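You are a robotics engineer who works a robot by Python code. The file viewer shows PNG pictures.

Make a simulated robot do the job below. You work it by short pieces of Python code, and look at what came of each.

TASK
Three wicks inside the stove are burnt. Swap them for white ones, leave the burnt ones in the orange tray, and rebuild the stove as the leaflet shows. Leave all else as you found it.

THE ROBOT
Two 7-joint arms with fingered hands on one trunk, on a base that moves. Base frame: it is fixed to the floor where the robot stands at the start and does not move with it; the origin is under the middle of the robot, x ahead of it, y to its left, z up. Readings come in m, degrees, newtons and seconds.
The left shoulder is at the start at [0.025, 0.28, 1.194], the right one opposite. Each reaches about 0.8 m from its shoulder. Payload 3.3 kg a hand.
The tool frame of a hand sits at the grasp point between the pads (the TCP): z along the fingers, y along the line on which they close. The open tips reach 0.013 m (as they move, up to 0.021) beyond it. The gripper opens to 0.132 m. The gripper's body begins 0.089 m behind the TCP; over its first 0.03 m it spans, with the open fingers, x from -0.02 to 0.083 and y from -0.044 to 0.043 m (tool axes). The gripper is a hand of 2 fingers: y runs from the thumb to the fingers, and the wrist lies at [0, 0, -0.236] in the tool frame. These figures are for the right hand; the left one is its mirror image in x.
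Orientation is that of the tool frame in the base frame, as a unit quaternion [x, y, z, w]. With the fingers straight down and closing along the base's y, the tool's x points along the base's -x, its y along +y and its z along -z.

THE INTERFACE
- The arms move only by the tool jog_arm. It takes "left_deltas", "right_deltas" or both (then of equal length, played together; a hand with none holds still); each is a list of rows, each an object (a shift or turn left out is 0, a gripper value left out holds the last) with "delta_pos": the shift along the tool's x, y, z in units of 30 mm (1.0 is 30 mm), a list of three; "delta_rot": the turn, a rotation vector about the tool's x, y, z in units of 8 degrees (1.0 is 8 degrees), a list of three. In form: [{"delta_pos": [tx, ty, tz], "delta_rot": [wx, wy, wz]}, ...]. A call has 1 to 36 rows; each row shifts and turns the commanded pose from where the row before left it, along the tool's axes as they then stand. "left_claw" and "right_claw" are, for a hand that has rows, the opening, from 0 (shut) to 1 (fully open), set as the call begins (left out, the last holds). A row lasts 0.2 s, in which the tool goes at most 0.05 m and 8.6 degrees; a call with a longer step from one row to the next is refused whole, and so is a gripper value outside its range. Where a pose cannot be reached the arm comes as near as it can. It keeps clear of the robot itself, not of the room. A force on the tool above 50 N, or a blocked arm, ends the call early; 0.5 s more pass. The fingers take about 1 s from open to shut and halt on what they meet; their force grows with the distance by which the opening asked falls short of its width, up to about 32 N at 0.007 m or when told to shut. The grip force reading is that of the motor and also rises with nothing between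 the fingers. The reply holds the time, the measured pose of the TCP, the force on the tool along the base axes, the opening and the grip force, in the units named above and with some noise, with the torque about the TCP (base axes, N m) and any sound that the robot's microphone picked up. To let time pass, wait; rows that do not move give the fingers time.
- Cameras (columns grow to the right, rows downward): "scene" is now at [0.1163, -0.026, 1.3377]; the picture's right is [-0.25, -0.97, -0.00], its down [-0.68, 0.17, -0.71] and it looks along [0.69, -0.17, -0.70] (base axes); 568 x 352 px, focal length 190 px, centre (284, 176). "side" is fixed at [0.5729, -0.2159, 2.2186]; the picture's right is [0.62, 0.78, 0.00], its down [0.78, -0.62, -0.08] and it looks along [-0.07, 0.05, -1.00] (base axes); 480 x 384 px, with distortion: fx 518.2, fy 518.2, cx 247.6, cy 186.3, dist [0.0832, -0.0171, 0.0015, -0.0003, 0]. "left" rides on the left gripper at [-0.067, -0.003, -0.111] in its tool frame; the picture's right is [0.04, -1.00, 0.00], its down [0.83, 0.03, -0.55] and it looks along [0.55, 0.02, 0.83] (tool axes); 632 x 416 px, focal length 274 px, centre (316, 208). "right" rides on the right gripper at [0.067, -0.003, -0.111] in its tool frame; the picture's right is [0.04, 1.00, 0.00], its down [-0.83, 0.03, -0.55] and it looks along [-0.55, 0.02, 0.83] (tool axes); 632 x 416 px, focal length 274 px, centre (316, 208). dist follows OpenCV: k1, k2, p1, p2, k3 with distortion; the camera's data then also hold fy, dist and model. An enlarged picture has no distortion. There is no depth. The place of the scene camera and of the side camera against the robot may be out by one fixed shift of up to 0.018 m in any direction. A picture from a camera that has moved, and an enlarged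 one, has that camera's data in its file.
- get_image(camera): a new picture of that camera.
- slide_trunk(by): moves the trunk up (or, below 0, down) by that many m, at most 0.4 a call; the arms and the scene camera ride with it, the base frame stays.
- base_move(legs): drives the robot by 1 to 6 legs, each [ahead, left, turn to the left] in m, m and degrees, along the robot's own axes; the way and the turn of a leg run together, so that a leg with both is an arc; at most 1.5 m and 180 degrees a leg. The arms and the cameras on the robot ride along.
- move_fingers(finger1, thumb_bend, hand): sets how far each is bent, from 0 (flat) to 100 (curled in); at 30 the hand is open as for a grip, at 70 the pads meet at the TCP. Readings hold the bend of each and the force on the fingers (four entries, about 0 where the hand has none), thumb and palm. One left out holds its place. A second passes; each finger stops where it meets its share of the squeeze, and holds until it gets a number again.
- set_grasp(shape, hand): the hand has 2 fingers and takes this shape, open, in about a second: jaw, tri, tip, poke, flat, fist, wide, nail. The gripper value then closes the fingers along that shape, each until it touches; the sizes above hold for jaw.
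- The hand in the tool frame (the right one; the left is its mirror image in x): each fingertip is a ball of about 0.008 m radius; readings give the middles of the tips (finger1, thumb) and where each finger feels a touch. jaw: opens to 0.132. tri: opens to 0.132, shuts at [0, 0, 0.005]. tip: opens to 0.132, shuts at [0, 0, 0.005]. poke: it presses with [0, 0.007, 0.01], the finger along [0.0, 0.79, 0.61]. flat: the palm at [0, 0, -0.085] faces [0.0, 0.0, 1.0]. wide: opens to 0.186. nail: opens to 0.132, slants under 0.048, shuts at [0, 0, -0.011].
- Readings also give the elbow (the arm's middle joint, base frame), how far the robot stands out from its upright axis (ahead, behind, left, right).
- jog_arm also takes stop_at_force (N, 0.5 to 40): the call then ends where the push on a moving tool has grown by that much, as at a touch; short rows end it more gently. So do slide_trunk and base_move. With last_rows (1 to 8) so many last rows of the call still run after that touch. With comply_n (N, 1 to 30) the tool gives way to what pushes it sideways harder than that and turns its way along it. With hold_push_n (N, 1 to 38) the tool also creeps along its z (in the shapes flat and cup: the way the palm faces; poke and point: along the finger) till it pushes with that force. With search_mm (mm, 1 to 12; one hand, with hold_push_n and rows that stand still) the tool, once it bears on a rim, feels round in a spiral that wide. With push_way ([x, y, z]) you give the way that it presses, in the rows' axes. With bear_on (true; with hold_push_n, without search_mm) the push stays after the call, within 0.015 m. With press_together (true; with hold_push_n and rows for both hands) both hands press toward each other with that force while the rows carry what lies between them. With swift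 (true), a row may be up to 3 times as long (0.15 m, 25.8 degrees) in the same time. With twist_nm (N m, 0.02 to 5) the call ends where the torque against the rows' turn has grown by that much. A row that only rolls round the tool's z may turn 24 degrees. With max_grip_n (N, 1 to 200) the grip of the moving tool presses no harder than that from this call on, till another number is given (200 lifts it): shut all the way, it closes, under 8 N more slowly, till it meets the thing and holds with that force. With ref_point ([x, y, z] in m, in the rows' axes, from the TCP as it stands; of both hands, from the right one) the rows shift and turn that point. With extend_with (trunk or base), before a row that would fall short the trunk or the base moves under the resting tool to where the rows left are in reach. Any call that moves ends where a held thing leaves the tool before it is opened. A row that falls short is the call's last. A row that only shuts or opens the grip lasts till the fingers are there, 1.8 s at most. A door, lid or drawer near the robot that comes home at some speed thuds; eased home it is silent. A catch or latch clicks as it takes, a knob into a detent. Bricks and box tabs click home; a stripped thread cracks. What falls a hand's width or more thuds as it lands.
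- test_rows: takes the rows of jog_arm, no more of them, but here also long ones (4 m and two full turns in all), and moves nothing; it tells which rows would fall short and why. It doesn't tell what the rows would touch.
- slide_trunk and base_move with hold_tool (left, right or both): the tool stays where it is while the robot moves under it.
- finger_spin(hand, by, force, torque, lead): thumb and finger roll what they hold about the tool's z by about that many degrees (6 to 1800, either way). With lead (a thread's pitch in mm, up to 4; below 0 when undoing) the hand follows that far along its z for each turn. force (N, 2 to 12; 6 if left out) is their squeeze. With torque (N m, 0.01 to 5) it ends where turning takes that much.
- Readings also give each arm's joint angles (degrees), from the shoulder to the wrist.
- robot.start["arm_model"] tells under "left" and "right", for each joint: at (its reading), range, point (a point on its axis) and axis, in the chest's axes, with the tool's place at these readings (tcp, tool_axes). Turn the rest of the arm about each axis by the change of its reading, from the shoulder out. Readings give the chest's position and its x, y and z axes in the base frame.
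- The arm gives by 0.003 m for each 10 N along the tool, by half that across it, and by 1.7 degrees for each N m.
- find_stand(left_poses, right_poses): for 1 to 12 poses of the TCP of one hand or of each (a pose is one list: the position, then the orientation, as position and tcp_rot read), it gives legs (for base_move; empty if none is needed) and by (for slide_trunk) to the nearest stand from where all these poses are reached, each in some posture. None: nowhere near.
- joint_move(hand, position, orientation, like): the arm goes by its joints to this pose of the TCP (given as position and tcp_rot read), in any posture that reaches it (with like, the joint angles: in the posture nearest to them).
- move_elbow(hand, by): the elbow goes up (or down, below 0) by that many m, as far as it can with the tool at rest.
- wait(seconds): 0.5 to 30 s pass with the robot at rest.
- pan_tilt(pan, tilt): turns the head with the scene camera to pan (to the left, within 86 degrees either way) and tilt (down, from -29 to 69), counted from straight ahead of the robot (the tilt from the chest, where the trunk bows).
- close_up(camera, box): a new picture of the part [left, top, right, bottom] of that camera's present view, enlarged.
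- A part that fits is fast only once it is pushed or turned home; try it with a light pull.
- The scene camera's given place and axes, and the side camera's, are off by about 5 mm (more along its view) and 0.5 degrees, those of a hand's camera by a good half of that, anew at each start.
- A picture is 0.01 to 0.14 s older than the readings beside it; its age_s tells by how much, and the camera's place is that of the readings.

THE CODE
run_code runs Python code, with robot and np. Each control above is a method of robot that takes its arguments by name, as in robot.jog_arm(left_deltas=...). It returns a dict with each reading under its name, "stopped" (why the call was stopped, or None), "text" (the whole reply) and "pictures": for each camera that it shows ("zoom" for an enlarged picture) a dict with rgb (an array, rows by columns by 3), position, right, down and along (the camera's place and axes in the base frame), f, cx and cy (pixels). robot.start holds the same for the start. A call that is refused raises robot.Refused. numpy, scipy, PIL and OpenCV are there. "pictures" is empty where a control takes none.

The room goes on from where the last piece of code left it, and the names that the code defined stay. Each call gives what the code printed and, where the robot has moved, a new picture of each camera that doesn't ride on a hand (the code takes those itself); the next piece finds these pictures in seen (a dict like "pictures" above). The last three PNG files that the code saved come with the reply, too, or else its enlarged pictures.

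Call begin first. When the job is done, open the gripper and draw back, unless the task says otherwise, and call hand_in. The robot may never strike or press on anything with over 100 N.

Request:
begin()

```text
The code runs in /workdir/runs/start0.
clock: 0.0
left_position: [0.3451, 0.0387, 1.1693]
left_tcp_rot: [0.0, 1.0, 0.001, 0.0]
left_force: [0.6, -0.1, -0.1]
left_ft_torque: [0.0, -0.02, -0.01]
left_gripper_width: 0.1319
left_grasp_force: 0.1
left_shape: jaw
left_bend: [30.0, 30.0]
left_finger forces: [0.0, 0.0, 0.0, 0.0, 0.0, 0.0]
left_fingertips: [[0.0005, 0.0734, 0.0055], [-0.0001, -0.0748, 0.0055]]
left_joint angles: [148.5, -11.4, -113.3, 69.2, -83.2, 63.9, -108.1]
left_elbow: [0.1872, 0.1975, 1.423]
right_position: [0.3412, -0.3271, 1.1452]
right_tcp_rot: [0.0, 1.0, 0.001, 0.0]
right_force: [0.5, -0.3, -0.7]
right_ft_torque: [0.02, 0.02, 0.0]
right_gripper_width: 0.1319
right_grasp_force: 0.0
right_shape: jaw
right_bend: [30.0, 30.0]
right_finger forces: [0.0, 0.0, 0.1, 0.0, 0.0, 0.1]
right_fingertips: [[0.0002, 0.0739, 0.0046], [0.0002, -0.0739, 0.0057]]
right_joint angles: [-21.9, 146.4, 47.6, 102.9, -83.8, 50.1, 51.3]
right_elbow: [0.1421, -0.4253, 1.4169]
trunk travel left (down, up): [-0.476, 0.285]
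robot x, y, heading: [0.0001, -0.0001, 0.1]
stands out: [0.436, 0.28, 0.34, 0.501]
chest position: [0.0089, -0.0018, 1.1948]
chest axes: [[0.9996, 0.0, -0.0288], [0.0, 1.0, 0.0015], [0.0288, -0.0015, 0.9996]]
head pan, tilt: [-14.3, 44.6]
at 0 s; pictures: scene, side
```

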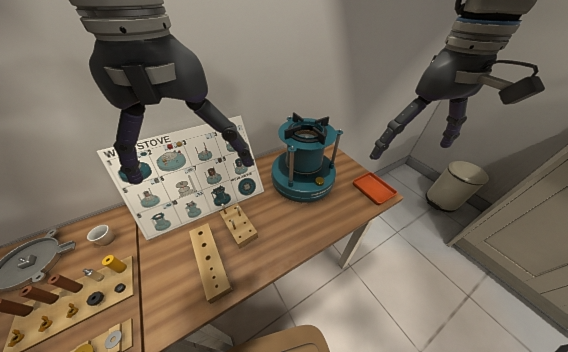

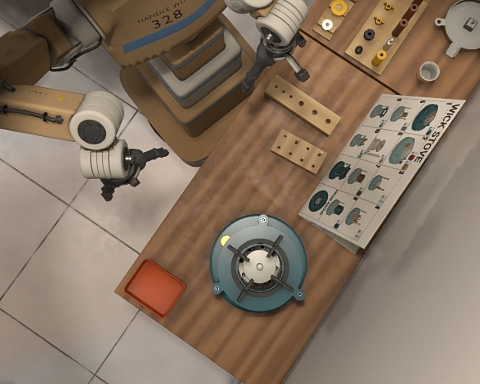

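```python
print(robot.start.keys())
print(robot.start['arm_model'])
from PIL import Image
def save(r,name,cam='zoom'):
    Image.fromarray(np.asarray(r['pictures'][cam]['rgb']).astype('uint8')).save(name)
r=robot.close_up(camera='side',box=[290,85,475,260]); save(r,'a.png'); print(r['text'])
r=robot.close_up(camera='scene',box=[90,110,275,245]); save(r,'b.png')
r=robot.close_up(camera='scene',box=[255,100,365,215]); save(r,'c.png')
```

```text
dict_keys(['stopped', 'text', 'clock', 'left_position', 'left_tcp_rot', 'left_force', 'left_ft_torque', 'left_gripper_width', 'left_grasp_force', 'left_shape', 'left_bend', 'left_finger forces', 'left_fingertips', 'left_joint angles', 'left_elbow', 'right_position', 'right_tcp_rot', 'right_force', 'right_ft_torque', 'right_gripper_width', 'right_grasp_force', 'right_shape', 'right_bend', 'right_finger forces', 'right_fingertips', 'right_joint angles', 'right_elbow', 'trunk travel left (down, up)', 'robot x, y, heading', 'stands out', 'chest position', 'chest axes', 'head pan, tilt', 'pictures', 'arm_model'])
{'left': {'at': [148.49, -11.35, -113.32, 69.15, -83.23, 63.95, -108.05], 'range': [[-66.0, 170.0], [-23.0, 147.0], [-147.0, 147.0], [2.0, 144.0], [-84.0, 84.0], [-115.0, 115.0], [-172.0, 172.0]], 'point': [[0.0163, 0.216, 0.0006], [0.0163, 0.282, 0.0005], [0.0608, 0.265, 0.0736], [0.1717, 0.1996, 0.2342], [0.2638, 0.023, 0.2526], [0.3252, 0.0426, 0.2234], [0.3269, 0.0425, 0.1684]], 'axis': [[0.0, -1.0, 0.0015], [-0.8542, 0.0008, 0.52], [-0.5098, 0.1956, -0.8378], [0.8249, 0.3875, -0.4115], [-0.3896, -0.1378, -0.9106], [-0.3095, 0.9508, -0.0115], [-0.031, 0.002, 0.9995]], 'slides': [False, False, False, False, False, False, False], 'tcp': [0.3325, 0.0421, -0.0128], 'tool_axes': [[-0.9995, 0.0002, -0.031], [0.0003, 1.0, -0.002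], [0.031, -0.002, -0.9995]]}, 'right': {'at': [-21.91, 146.43, 47.55, 102.95, -83.75, 50.13, 51.31], 'range': [[-66.0, 170.0], [-23.0, 147.0], [-147.0, 147.0], [2.0, 144.0], [-84.0, 84.0], [-115.0, 115.0], [-172.0, 172.0]], 'point': [[0.0163, -0.2123, 0.0012], [0.0163, -0.2784, 0.0013], [0.0432, -0.3266, 0.069], [0.1281, -0.4217, 0.2306], [0.278, -0.2898, 0.2431], [0.3218, -0.3239, 0.1992], [0.3236, -0.324, 0.1442]], 'axis': [[0.0, -1.0, 0.0015], [-0.9289, 0.0006, 0.3702], [0.3085, -0.5517, 0.7749], [-0.5473, 0.5633, 0.619], [0.475, -0.3999, 0.7839], [0.6255, 0.78, 0.0189], [0.0323, -0.0016, -0.9995]], 'slides': [False, False, False, False, False, False, False], 'tcp': [0.3295, -0.3243, -0.037], 'tool_axes': [[-0.9995, 0.0009, -0.0323], [0.0009, 1.0, -0.0016], [0.0323, -0.0016, -0.9995]]}}
2.20 times; it has an f, cx and cy of its own
at 0 s; pictures: a.png, b.png, c.png
```

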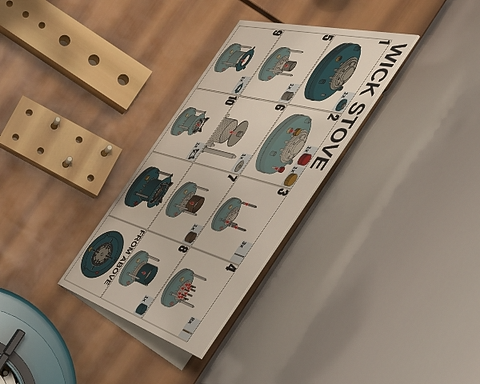

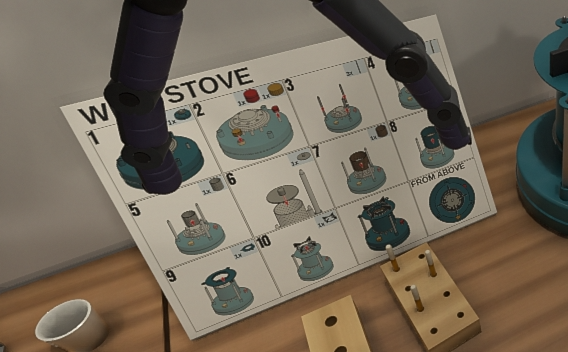

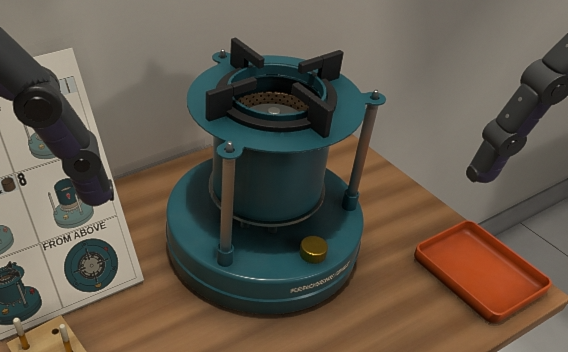

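```python
r=robot.get_image(camera='left'); save(r,'a.png','left'); print(r['text']); print({k:v for k,v in r['pictures']['left'].items() if k!='rgb'})
r=robot.get_image(camera='right'); save(r,'b.png','right')
r=robot.close_up(camera='side',box=[195,205,325,325]); save(r,'c.png'); print({k:v for k,v in r['pictures']['zoom'].items() if k!='rgb'})
print({k:v for k,v in robot.start['pictures']['side'].items() if k!='rgb'})
```

```text
taken
{'position': array([0.4125, 0.0367, 1.2801]), 'right': array([-4.120e-02, -9.992e-01, -2.000e-04]), 'down': array([-0.832 ,  0.0342,  0.5538]), 'along': array([-0.5533,  0.023 , -0.8326]), 'f': 273.9, 'cx': 316.0, 'cy': 208.0, 'age_s': 0.041}
{'position': array([ 0.5729, -0.2159,  2.2186]), 'right': array([0.6246, 0.781 , 0.    ]), 'down': array([ 0.7781, -0.6223, -0.0849]), 'along': array([-0.0663,  0.053 , -0.9964]), 'f': 1671.0, 'cx': 200.1, 'cy': -60.2, 'age_s': 0.118}
{'position': array([ 0.5729, -0.2159,  2.2186]), 'right': array([0.6246, 0.781 , 0.    ]), 'down': array([ 0.7781, -0.6223, -0.0849]), 'along': array([-0.0663,  0.053 , -0.9964]), 'f': 518.2, 'cx': 247.6, 'cy': 186.3, 'fy': 518.2, 'dist': array([ 0.0832, -0.0171,  0.0015, -0.0003,  0.    ]), 'model': 'radial', 'age_s': 0.118}
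at 0 s; pictures: a.png, b.png, c.png
```

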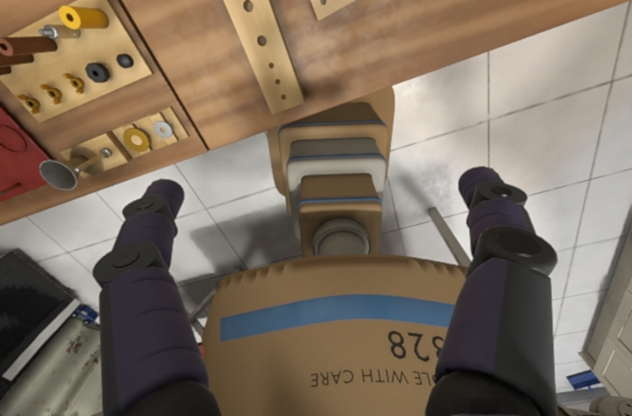

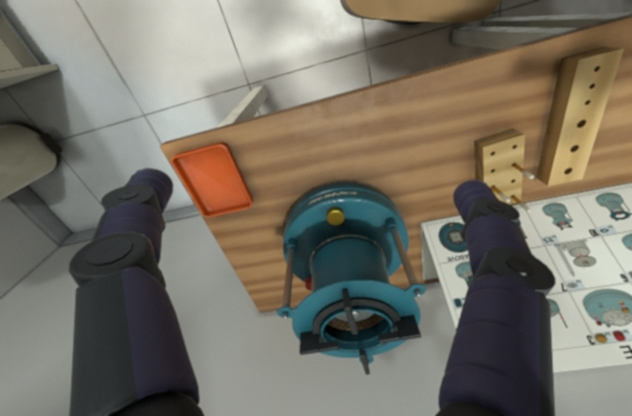

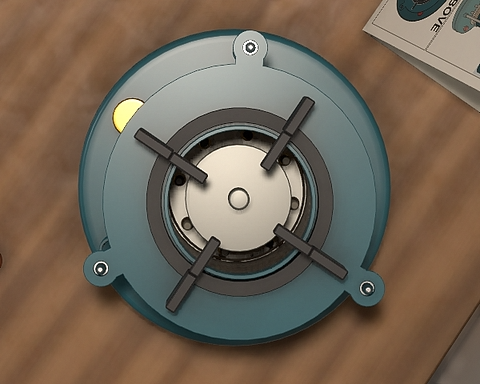

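```python
import cv2
from scipy.spatial.transform import Rotation as Rot
np.set_printoptions(precision=4,suppress=True)
def ray(p,u,v):
    fx=p['f']; fy=p.get('fy',fx)
    if 'dist' in p and p['dist'] is not None:
        K=np.array([[fx,0,p['cx']],[0,fy,p['cy']],[0,0,1.]])
        x,y=cv2.undistortPoints(np.array([[[u,v]]],float),K,np.array(p['dist'],float))[0,0]
    else:
        x=(u-p['cx'])/fx; y=(v-p['cy'])/fy
    d=np.array(p['along'])+x*np.array(p['right'])+y*np.array(p['down'])
    return np.array(p['position'],float),d/np.linalg.norm(d)
def onz(p,u,v,z):
    o,d=ray(p,u,v); return o+d*(z-o[2])/d[2]
def tri(*obs):
    A=np.zeros((3,3));b=np.zeros(3);rs=[]
    for p,u,v in obs:
        o,d=ray(p,u,v);M=np.eye(3)-np.outer(d,d);A+=M;b+=M@o;rs.append((o,M))
    x=np.linalg.solve(A,b)
    return x,[round(float(np.linalg.norm(M@(x-o))),4) for o,M in rs]
def proj(p,X):
    X=np.asarray(X,float)-np.array(p['position'])
    z=X@np.array(p['along']);x=X@np.array(p['right'])/z;y=X@np.array(p['down'])/z
    if 'dist' in p and p['dist'] is not None:
        k1,k2,p1,p2,k3=p['dist'];r2=x*x+y*y;c=1+k1*r2+k2*r2*r2
        x,y=x*c+2*p1*x*y+p2*(r2+2*x*x),y*c+p1*(r2+2*y*y)+2*p2*x*y
    return np.stack([p['cx']+p['f']*x,p['cy']+p.get('fy',p['f'])*y],-1)
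S0=robot.start['pictures']['side'];C0=robot.start['pictures']['scene']
R0=robot.get_image(camera='right')['pictures']['right']
print('table corner',tri((S0,114,292),(C0,403,201),(R0,160,145)))
print('brass cap',tri((S0,225,241),(C0,320,181),(R0,336,216)))
print('post a',tri((S0,263,219),(C0,292,148),(R0,418,291)))
print('post b',tri((S0,217,288),(C0,340,131),(R0,284,314)))
print('post c',tri((S0,300,294),(C0,290,119)))
print('tray',tri((S0,155,288),(C0,376,188),(R0,212,180)))
```

```text
table corner (array([ 0.4736, -0.6239,  0.7197]), [0.0058, 0.0122, 0.0168])
brass cap (array([ 0.5605, -0.2787,  0.8324]), [0.0038, 0.0073, 0.0091])
post a (array([ 0.577 , -0.1702,  0.9904]), [0.0025, 0.0068, 0.0081])
post b (array([ 0.6335, -0.3585,  0.9906]), [0.0039, 0.0086, 0.0109])
post c (array([ 0.7653, -0.2134,  0.9772]), [0.0012, 0.0012])
tray (array([ 0.5358, -0.5222,  0.7546]), [0.0071, 0.0082, 0.0116])
at 0 s; pictures: none, as the robot has not moved
```

```python
ST={}
def upd(r):
    for k,v in r.items():
        if k not in('pictures','text'): ST[k]=v
    return r
upd(robot.start)
def pose(h): return np.array(ST[h+'_position'],float),Rot.from_quat(ST[h+'_tcp_rot'])
def rows_between(p0,R0_,p1,R1,step=0.03,astep=7.0,n=None):
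    p0=np.asarray(p0,float);p1=np.asarray(p1,float)
    rv=(R0_.inv()*R1).as_rotvec()
    if n is None:
        n=max(1,int(np.ceil(np.linalg.norm(p1-p0)/step-1e-9)),int(np.ceil(np.degrees(np.linalg.norm(rv))/astep-1e-9)))
    rows=[];R=R0_
    for i in range(n):
        d=R.inv().apply((p1-p0)/n)
        rows.append({'delta_pos':(d/0.03).tolist(),'delta_rot':(np.degrees(rv)/n/8).tolist()})
        R=R*Rot.from_rotvec(rv/n)
    return rows
def brief(r,h):
    print(h,'t',r.get('clock'),'pos',r[h+'_position'],'q',r[h+'_tcp_rot'],'F',r[h+'_force'],'T',r[h+'_ft_torque'],'w',r[h+'_gripper_width'],'g',r[h+'_grasp_force'],'STOP:' if r['stopped'] else '',r['stopped'] or '')
def Rdown(yaw):
    # fingers down; yaw=0: tool y along base +y
    return Rot.from_euler('z',yaw,degrees=True)*Rot.from_quat([0,1,0,0])
p,R=pose('left')
rows=rows_between(p,R,[0.25,0.33,1.2],Rdown(0))
print(robot.test_rows(left_deltas=rows)['text'])
r=upd(robot.jog_arm(left_deltas=rows));print(r['text'])
r=upd(robot.pan_tilt(pan=5,tilt=40))
r=robot.get_image(camera='scene');save(r,'a.png','scene')
```

```text
left hand would fall short: row 9, 10, 11 (row 9: joint 1, 5 at its end (1 is at the shoulder); short by 0.004 m and 0.0 degrees; the last pose is in reach with the trunk moved by 0.05 m; with extend_with the robot looks for a place from which the rows are in reach)
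left fingertips at the last pose, as now bent (base frame): [[0.249, 0.406, 1.195], [0.249, 0.257, 1.196]]
clock: 2.9
left_position: [0.2683, 0.2746, 1.1927]
left_tcp_rot: [0.0, 1.0, 0.001, 0.0]
left_force: [0.6, 1.2, 0.3]
left_ft_torque: [0.0, 0.01, 0.0]
left_gripper_width: 0.1319
left_grasp_force: 0.1
left_shape: jaw
left_bend: [30.0, 30.0]
left_finger forces: [0.0, 0.0, 0.1, 0.1, 0.0, 0.0]
left_fingertips: [[0.0005, 0.0734, 0.0055], [-0.0001, -0.0748, 0.0055]]
left_joint angles: [170.4, 30.7, -125.4, 113.2, -82.6, 63.2, -115.5]
left_elbow: [0.0906, 0.4113, 1.4463]
left hand out of reach, approached as far as the arm can: row 9 (row 9: joint 1, 5 at its end (1 is at the shoulder); short by 0.005 m and 0.0 degrees)
right_position: [0.3409, -0.3277, 1.1453]
right_tcp_rot: [0.0, 1.0, 0.001, 0.0]
right_force: [-0.8, 0.4, -0.4]
right_ft_torque: [-0.02, -0.01, 0.02]
right_gripper_width: 0.1319
right_grasp_force: 0.1
right_shape: jaw
right_bend: [30.0, 30.0]
right_finger forces: [0.0, 0.0, 0.0, 0.1, 0.0, 0.0]
right_fingertips: [[0.0002, 0.0739, 0.0046], [0.0002, -0.0739, 0.0057]]
right_joint angles: [-22.0, 146.4, 47.4, 102.7, -83.7, 50.1, 51.1]
right_elbow: [0.1421, -0.4253, 1.4169]
left joints allow a turn about the tool's z of: [50.0, -280.0]
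trunk travel left (down, up): [-0.476, 0.285]
robot x, y, heading: [0.0001, -0.0001, 0.1]
stands out: [0.39, 0.28, 0.48, 0.499]
chest position: [0.0089, 0.0002, 1.1946]
chest axes: [[0.9996, 0.0, -0.0282], [0.0, 1.0, 0.0002], [0.0282, -0.0002, 0.9996]]
head pan, tilt: [-14.3, 44.6]
at 4 s; pictures: scene, side, a.png
```

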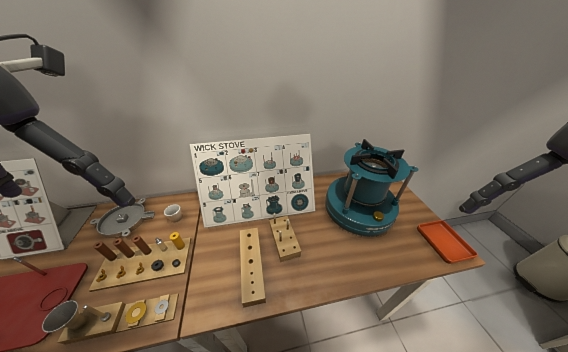

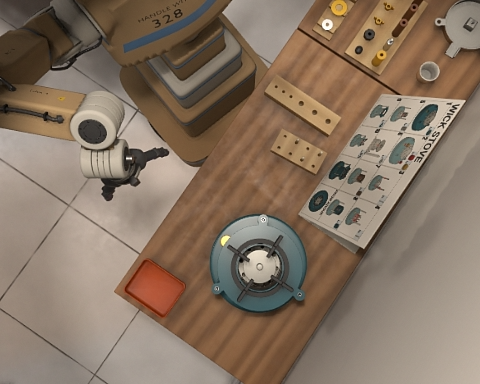

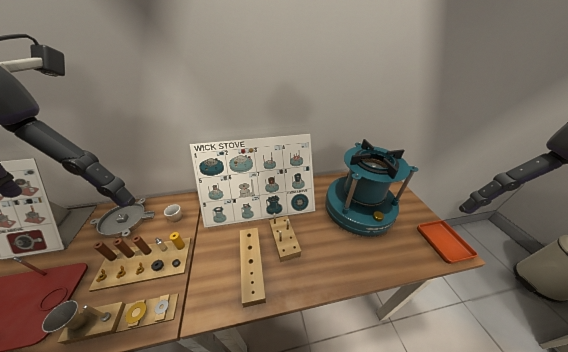

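```python
def zoom(cam,box,name=None,scale=1):
    r=robot.close_up(camera=cam,box=[int(round(b)) for b in box]);p=r['pictures']['zoom']
    if name:
        im=Image.fromarray(np.asarray(p['rgb']).astype('uint8'))
        if scale!=1: im=im.resize((int(im.width*scale),int(im.height*scale)),Image.BICUBIC)
        im.save(name)
    return p
zoom('scene',[186,132,262,182],'a.png',2)
zoom('scene',[248,132,324,182],'b.png',2)
zoom('scene',[195,168,320,230],'c.png',2)
```

```text
at 4 s; pictures: a.png, b.png, c.png
```

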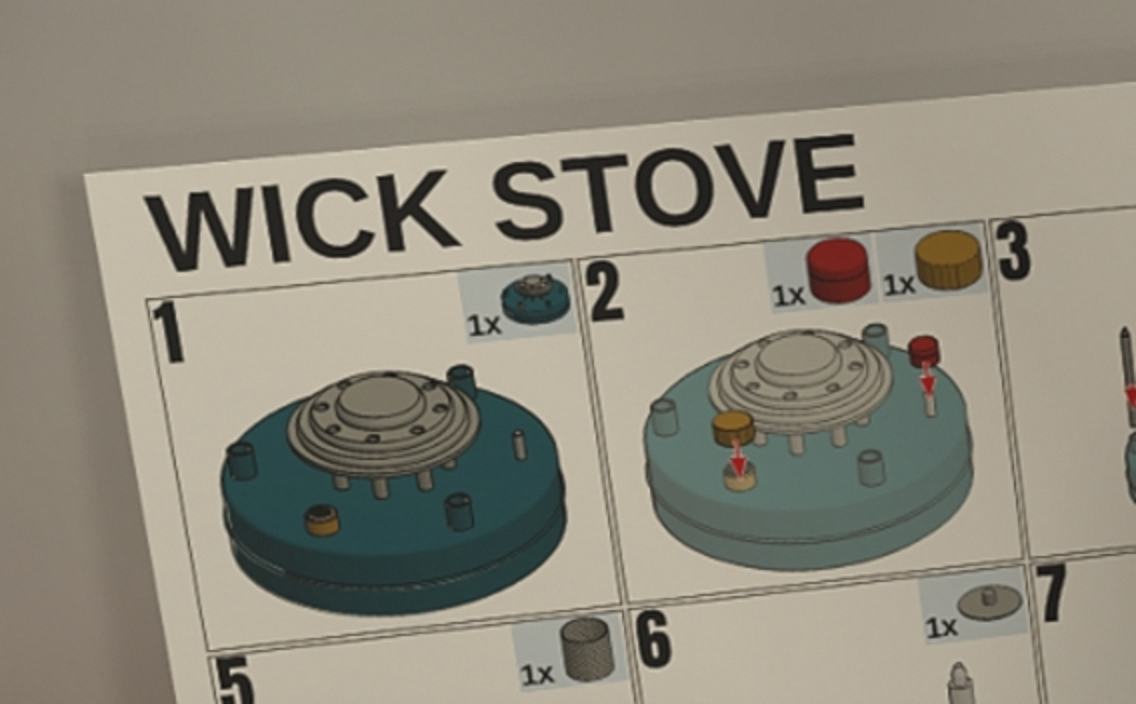

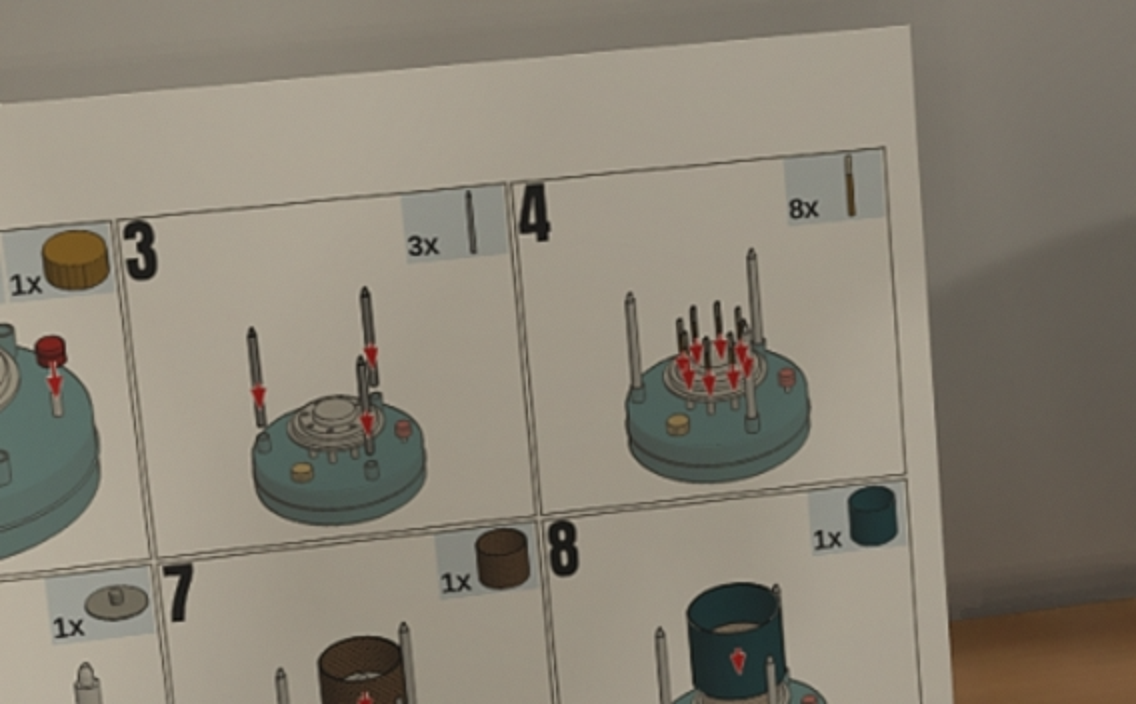

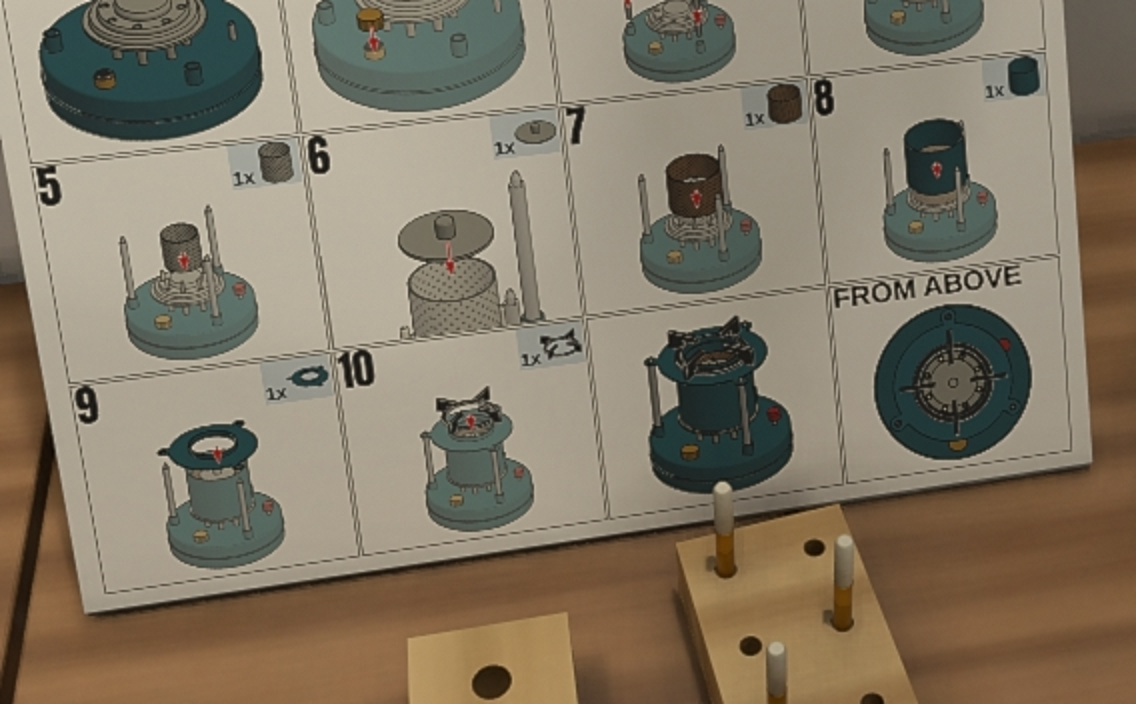

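```python
zoom('scene',[196,172,258,210],'a.png',2)
zoom('scene',[255,168,317,206],'b.png',2)
zoom('scene',[255,190,317,228],'c.png',2)
```

```text
at 4 s; pictures: a.png, b.png, c.png
```

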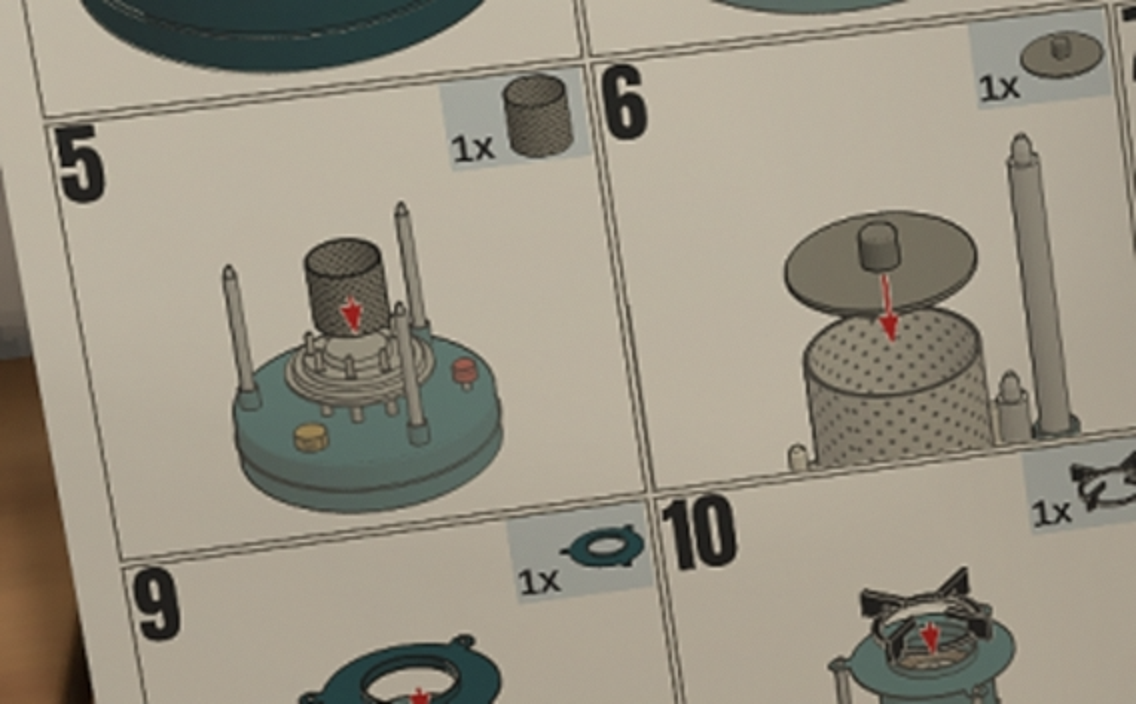

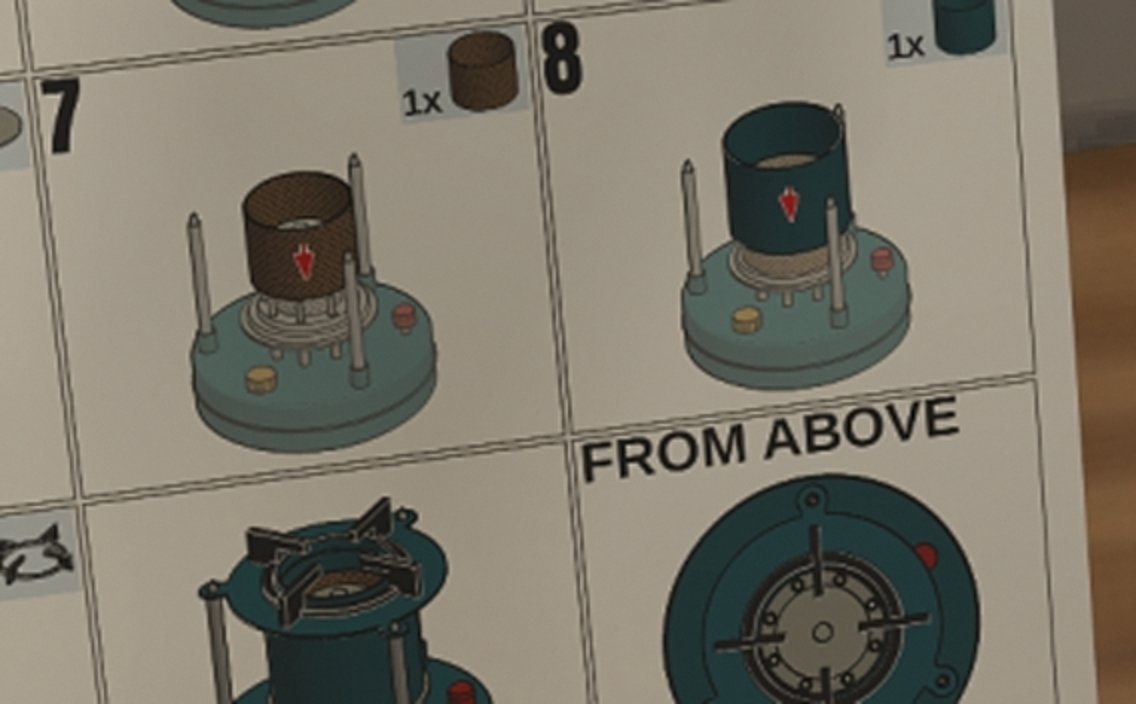

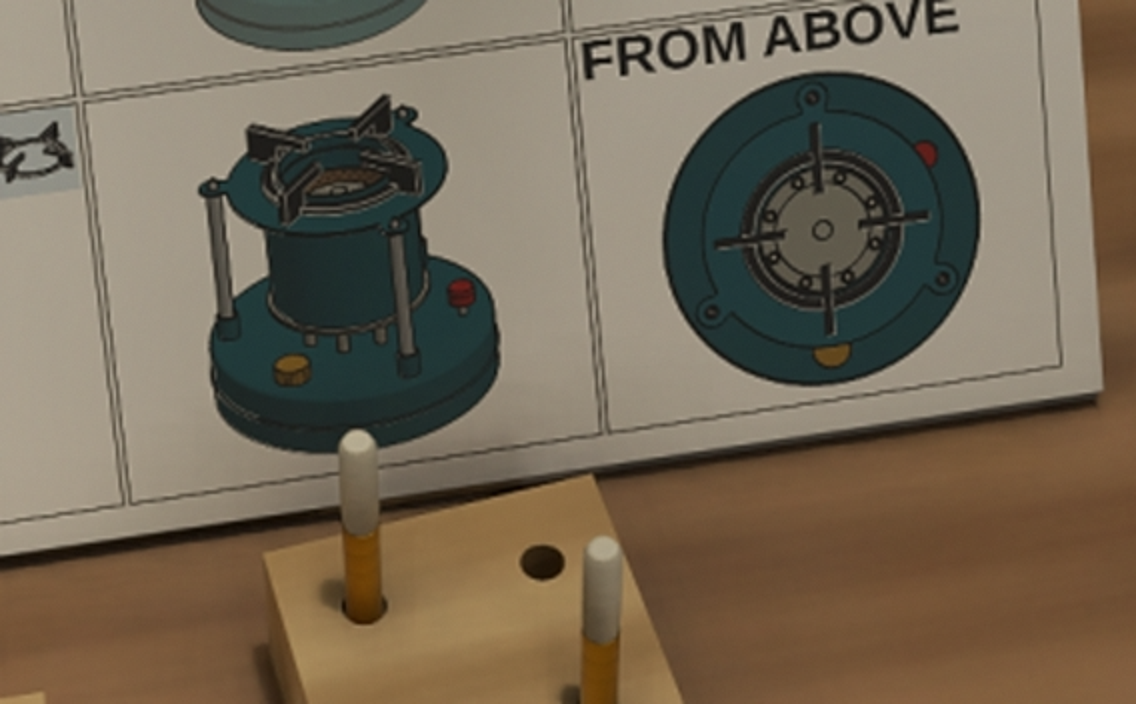

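```python
zoom('scene',[200,195,262,233],'a.png',2)
zoom('scene',[320,135,430,245],'b.png',2)
zoom('scene',[255,210,330,265],'c.png',2)
```

```text
at 4 s; pictures: a.png, b.png, c.png
```

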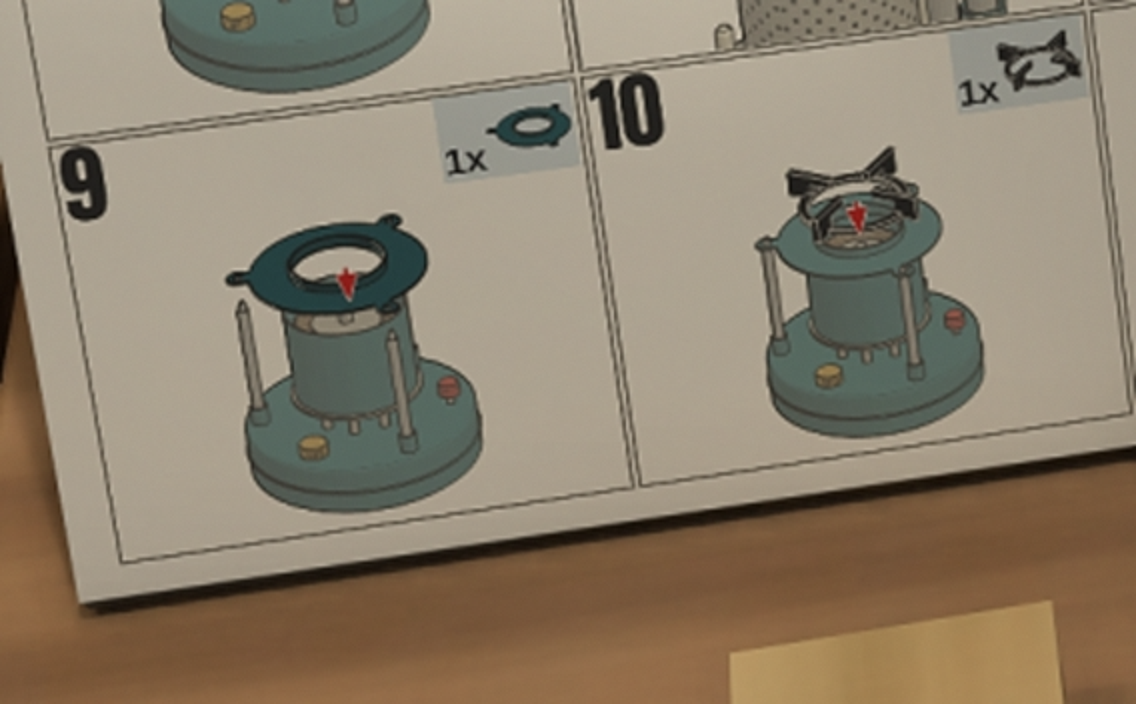

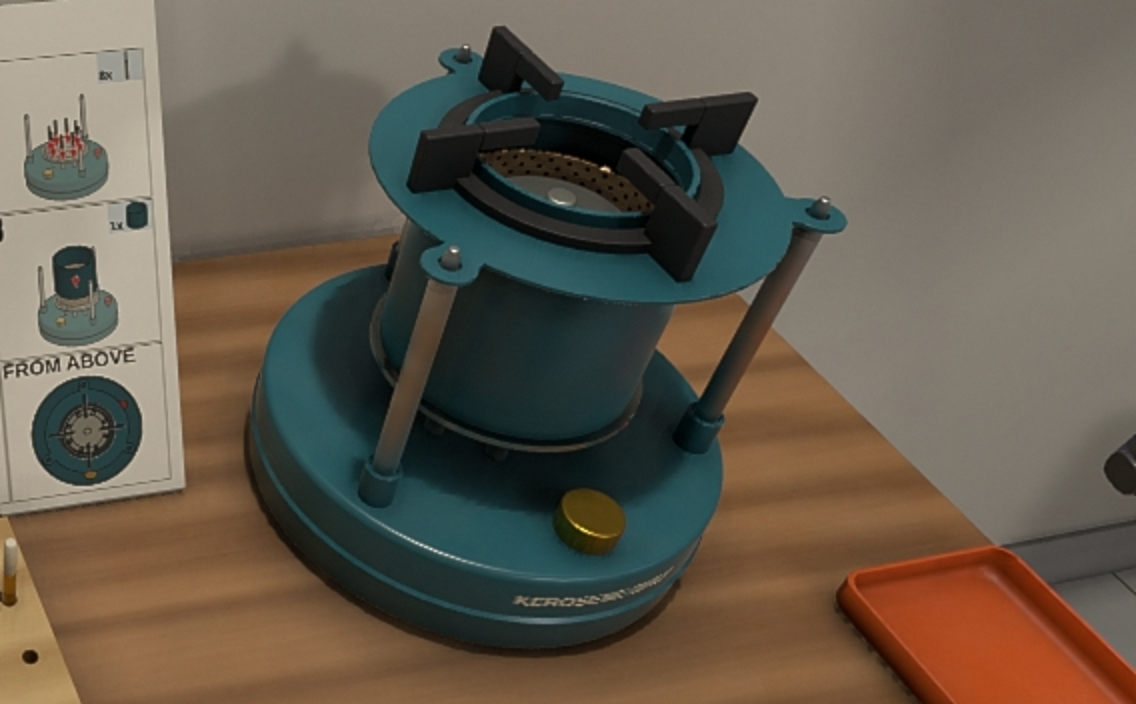

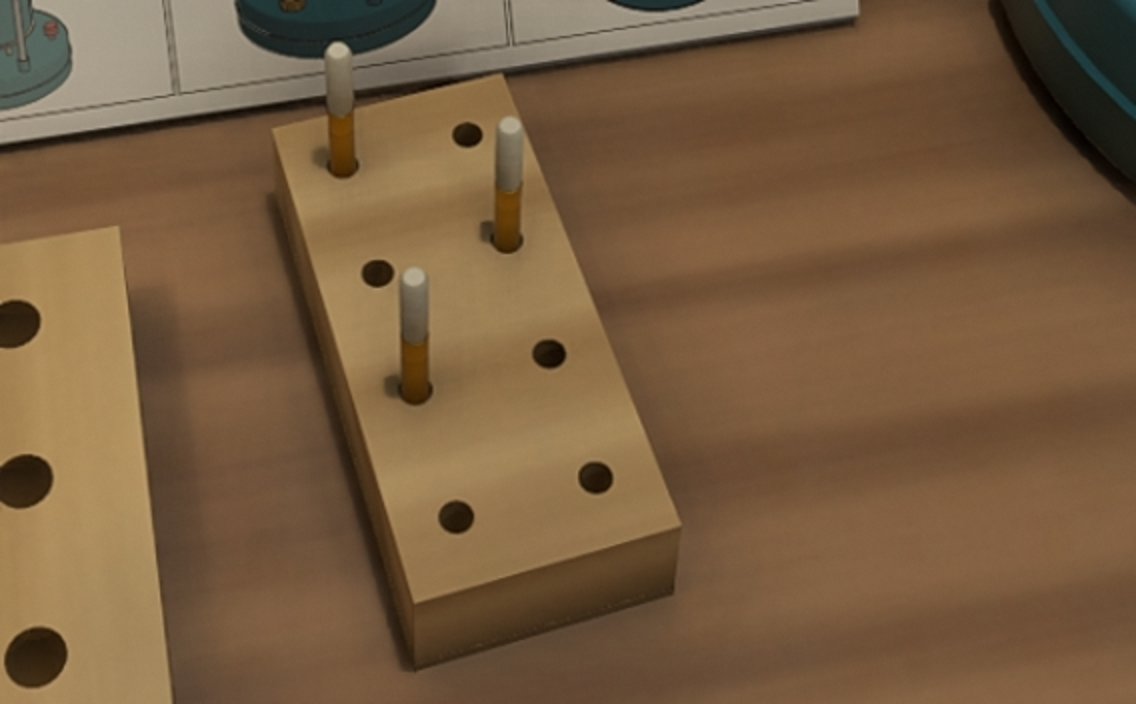

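```python
from PIL import ImageDraw
def topmap(p,z,xr,yr,res=0.001,name='a.png',grid=0.1,marks=[]):
    xs=np.arange(xr[1],xr[0],-res);ys=np.arange(yr[1],yr[0],-res)
    X,Y=np.meshgrid(xs,ys,indexing='ij')
    uv=proj(p,np.stack([X,Y,np.full_like(X,z)],-1)).astype('float32')
    im=cv2.remap(np.asarray(p['rgb']).astype('uint8'),uv[...,0],uv[...,1],cv2.INTER_CUBIC)
    I=Image.fromarray(im);d=ImageDraw.Draw(I)
    if grid:
        for x in np.arange(np.ceil(xr[0]/grid)*grid,xr[1],grid):
            v=(xr[1]-x)/res;d.line([(0,v),(I.width,v)],fill=(255,255,0),width=1);d.text((2,v),'%.3f'%x,fill=(255,255,255))
        for y in np.arange(np.ceil(yr[0]/grid)*grid,yr[1],grid):
            u=(yr[1]-y)/res;d.line([(u,0),(u,I.height)],fill=(255,255,0),width=1);d.text((u+2,2),'%.3f'%y,fill=(255,255,255))
    for m in marks:
        u=(yr[1]-m[1])/res;v=(xr[1]-m[0])/res;rr=(m[2] if len(m)>2 else 2*res)/res
        d.ellipse([u-rr,v-rr,u+rr,v+rr],outline=(255,0,255))
    if name: I.save(name)
    return im
topmap(seen['side'],0.745,[0.1,1.1],[-0.75,0.5])
topmap(seen['scene'],0.745,[0.1,1.1],[-0.75,0.5],name='b.png')
```

```text
at 4 s; pictures: a.png, b.png
```

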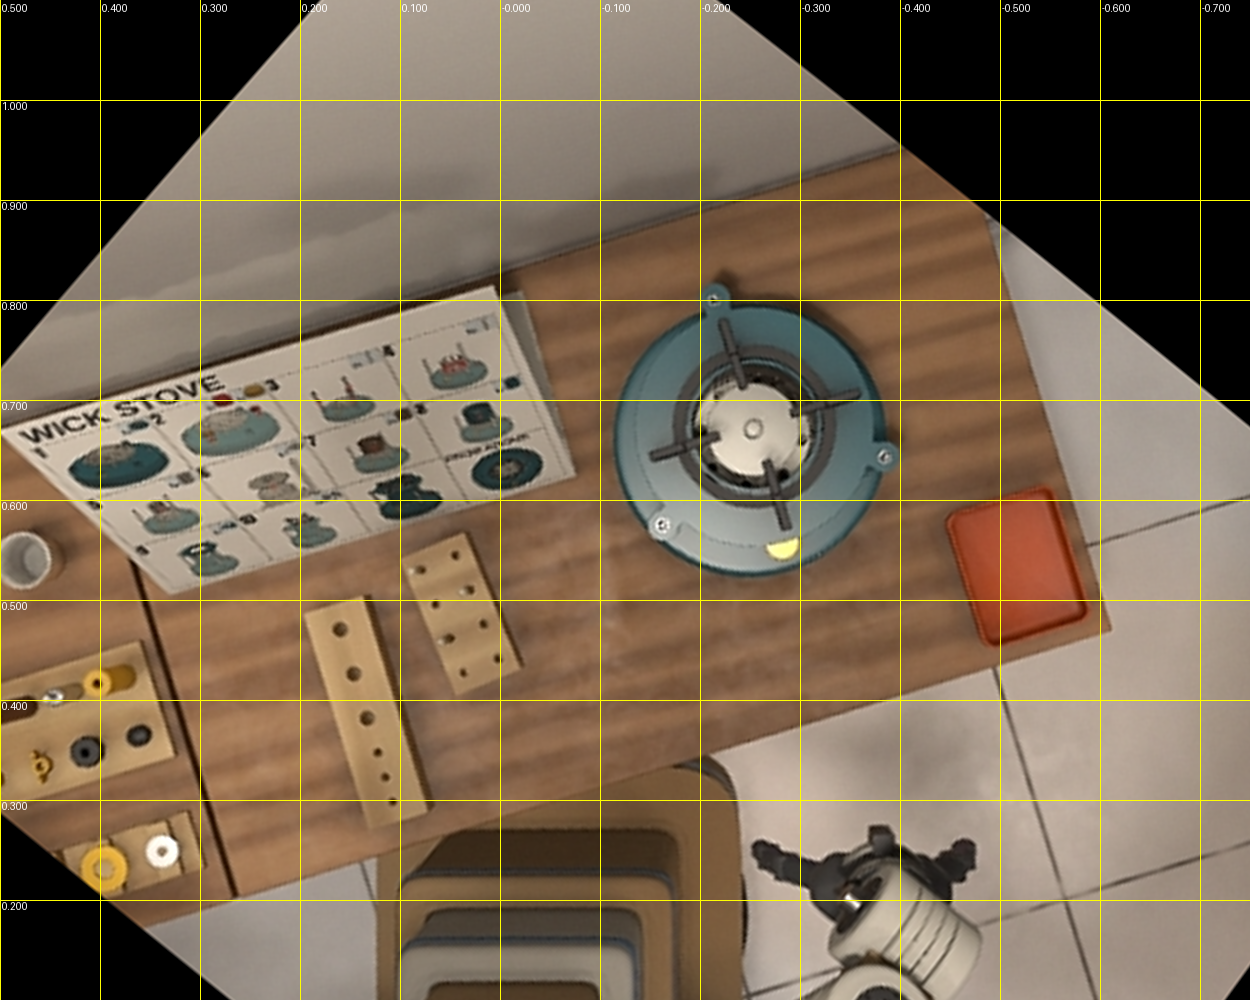

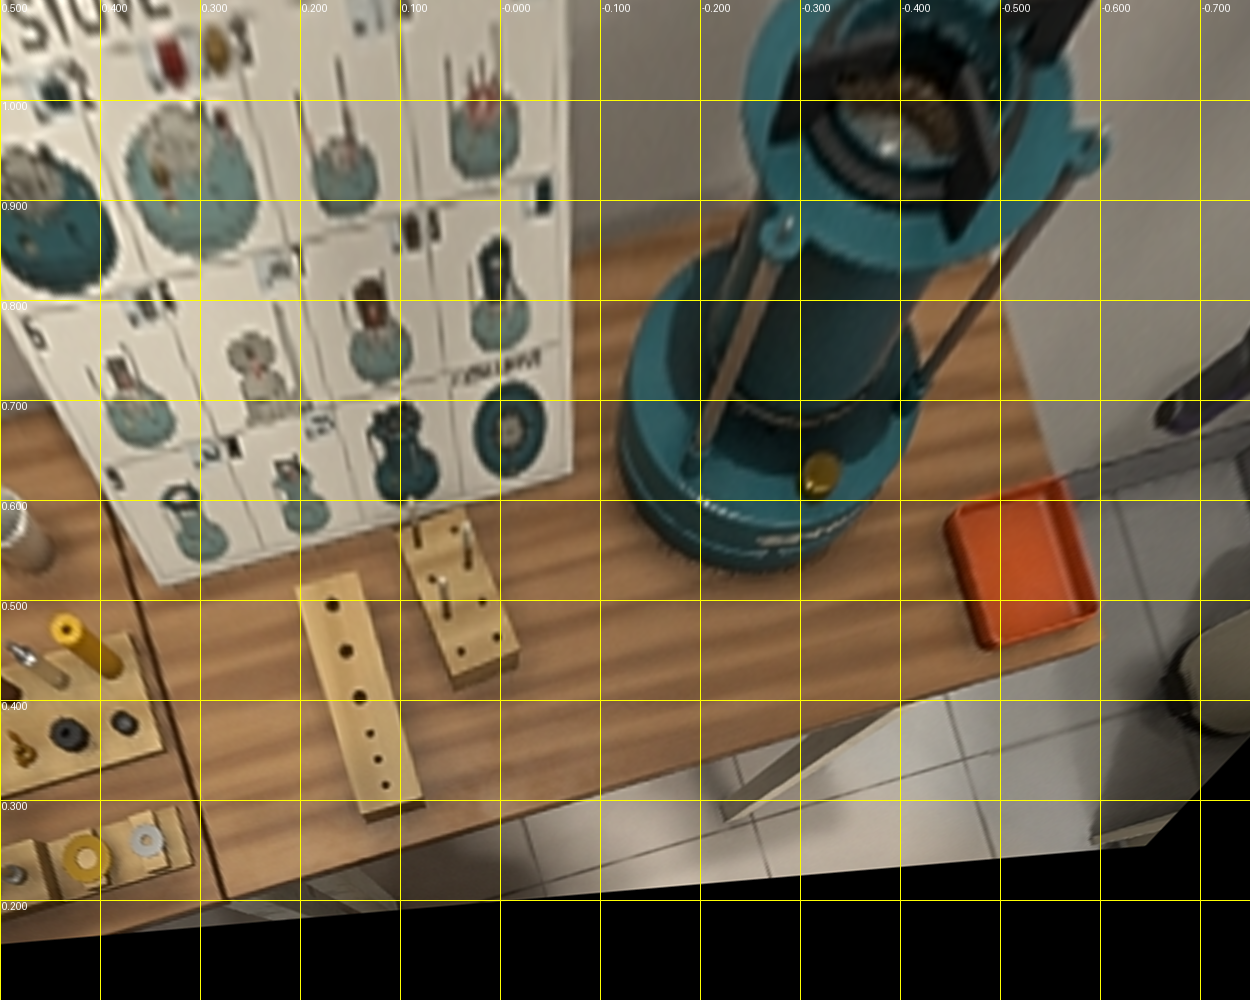

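```python
import time
def P(p,R): return list(map(float,p))+R.as_quat().tolist()
for yaw in (17,-30,60):
    poses=[P([0.66,-0.25,0.88],Rdown(yaw)),P([0.66,-0.25,1.12],Rdown(yaw)),P([0.53,-0.52,0.8],Rdown(yaw)),P([0.52,0.05,0.8],Rdown(yaw)),P([0.45,-0.1,0.8],Rdown(yaw))]
    r=robot.find_stand(right_poses=poses);print(yaw,r['text'])
print(robot.start['text'])
r=upd(robot.pan_tilt(pan=0,tilt=69));r=robot.get_image(camera='scene');save(r,'a.png','scene')
zoom('side',[100,0,300,180],'b.png',2)
```

```text
17 legs: [[0.075, -0.075, 0.0], [0.0, 0.0, 30.0]]
by: 0.0
-30 legs: [[0.075, -0.075, 0.0], [0.0, 0.0, 30.0]]
by: 0.0
60 legs: [[0.075, -0.075, 0.0], [0.0, 0.0, 30.0]]
by: 0.0
clock: 0.0
left_position: [0.3451, 0.0387, 1.1693]
left_tcp_rot: [0.0, 1.0, 0.001, 0.0]
left_force: [0.6, -0.1, -0.1]
left_ft_torque: [0.0, -0.02, -0.01]
left_gripper_width: 0.1319
left_grasp_force: 0.1
left_shape: jaw
left_bend: [30.0, 30.0]
left_finger forces: [0.0, 0.0, 0.0, 0.0, 0.0, 0.0]
left_fingertips: [[0.0005, 0.0734, 0.0055], [-0.0001, -0.0748, 0.0055]]
left_joint angles: [148.5, -11.4, -113.3, 69.2, -83.2, 63.9, -108.1]
left_elbow: [0.1872, 0.1975, 1.423]
right_position: [0.3412, -0.3271, 1.1452]
right_tcp_rot: [0.0, 1.0, 0.001, 0.0]
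right_force: [0.5, -0.3, -0.7]
right_ft_torque: [0.02, 0.02, 0.0]
right_gripper_width: 0.1319
right_grasp_force: 0.0
right_shape: jaw
right_bend: [30.0, 30.0]
right_finger forces: [0.0, 0.0, 0.1, 0.0, 0.0, 0.1]
right_fingertips: [[0.0002, 0.0739, 0.0046], [0.0002, -0.0739, 0.0057]]
right_joint angles: [-21.9, 146.4, 47.6, 102.9, -83.8, 50.1, 51.3]
right_elbow: [0.1421, -0.4253, 1.4169]
trunk travel left (down, up): [-0.476, 0.285]
robot x, y, heading: [0.0001, -0.0001, 0.1]
stands out: [0.436, 0.28, 0.34, 0.501]
chest position: [0.0089, -0.0018, 1.1948]
chest axes: [[0.9996, 0.0, -0.0288], [0.0, 1.0, 0.0015], [0.0288, -0.0015, 0.9996]]
head pan, tilt: [-14.3, 44.6]
at 5 s; pictures: scene, side, a.png, b.png
```

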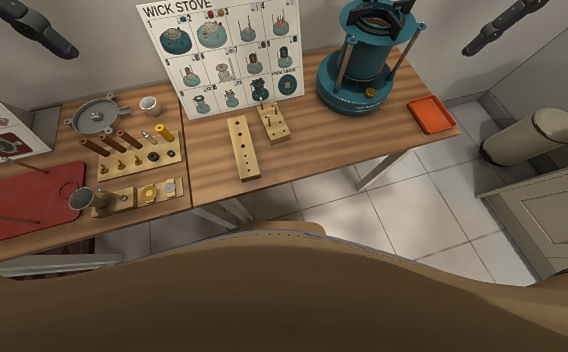

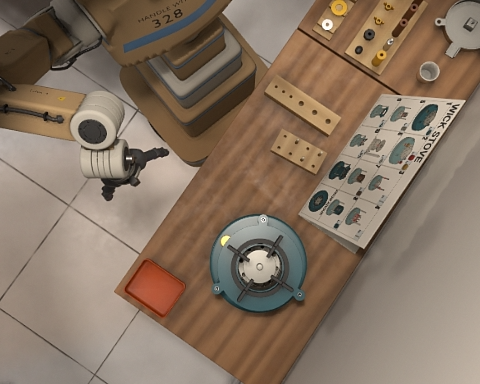

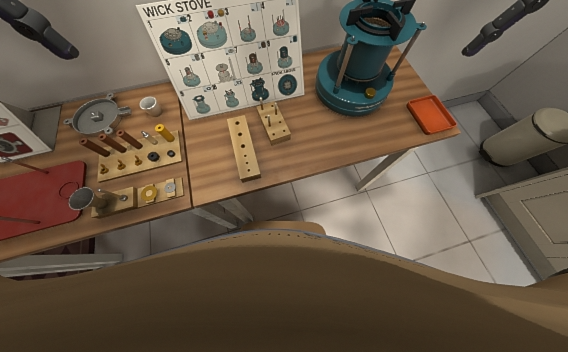

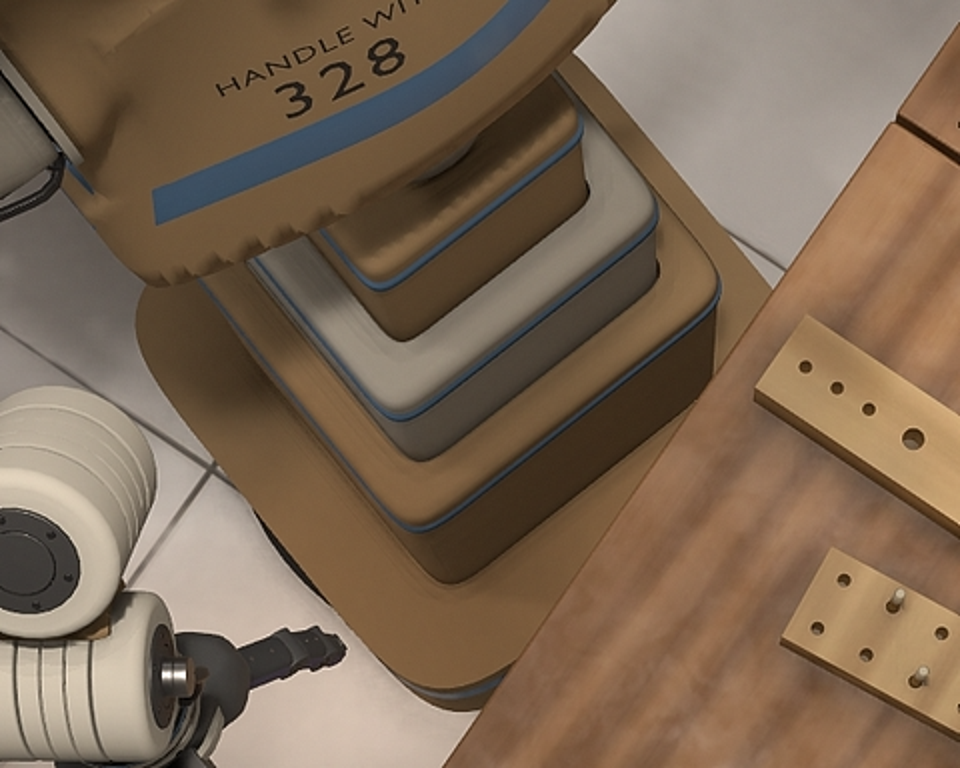

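```python
Z=zoom('side',[100,0,300,180])
for nm,a,b in [('low',(420,530),(718,290)),('grey',(400,418),(657,215)),('top',(380,290),(583,130))]:
    for z in np.arange(0.2,1.1,0.01):
        A=onz(Z,a[0]/2,a[1]/2,z);B=onz(Z,b[0]/2,b[1]/2,z)
        if abs(A[1]+B[1])<0.0018: print(nm,A,B)
# table edge direction
e1=onz(S0,114,292,0.745);e2=onz(S0,299,29,0.745);print(e1,e2,np.degrees(np.arctan2(*(e2-e1)[[1,0]])))
C=seen['scene']
for z in (0,0.7): print('legs',z,onz(C,360,190,z),onz(C,240,225,z))
```

```text
low [ 0.1591 -0.1537  0.46  ] [0.1547 0.1549 0.46  ]
low [ 0.1614 -0.1541  0.47  ] [0.1571 0.1527 0.47  ]
grey [ 0.1224 -0.1197  0.62  ] [0.1207 0.1214 0.62  ]
grey [ 0.1252 -0.1203  0.63  ] [0.1236 0.1193 0.63  ]
top [ 0.0882 -0.0858  0.77  ] [0.0867 0.0875 0.77  ]
top [ 0.0916 -0.0867  0.78  ] [0.0901 0.0854 0.78  ]
[ 0.473  -0.6115  0.745 ] [0.2095 0.2661 0.745 ] 106.71021265897724
legs 0 [ 0.481  -0.5421  0.    ] [0.2375 0.2936 0.    ]
legs 0.7 [ 0.2685 -0.2512  0.7   ] [0.1557 0.1358 0.7   ]
at 5 s; pictures: 030_zoom.png
```

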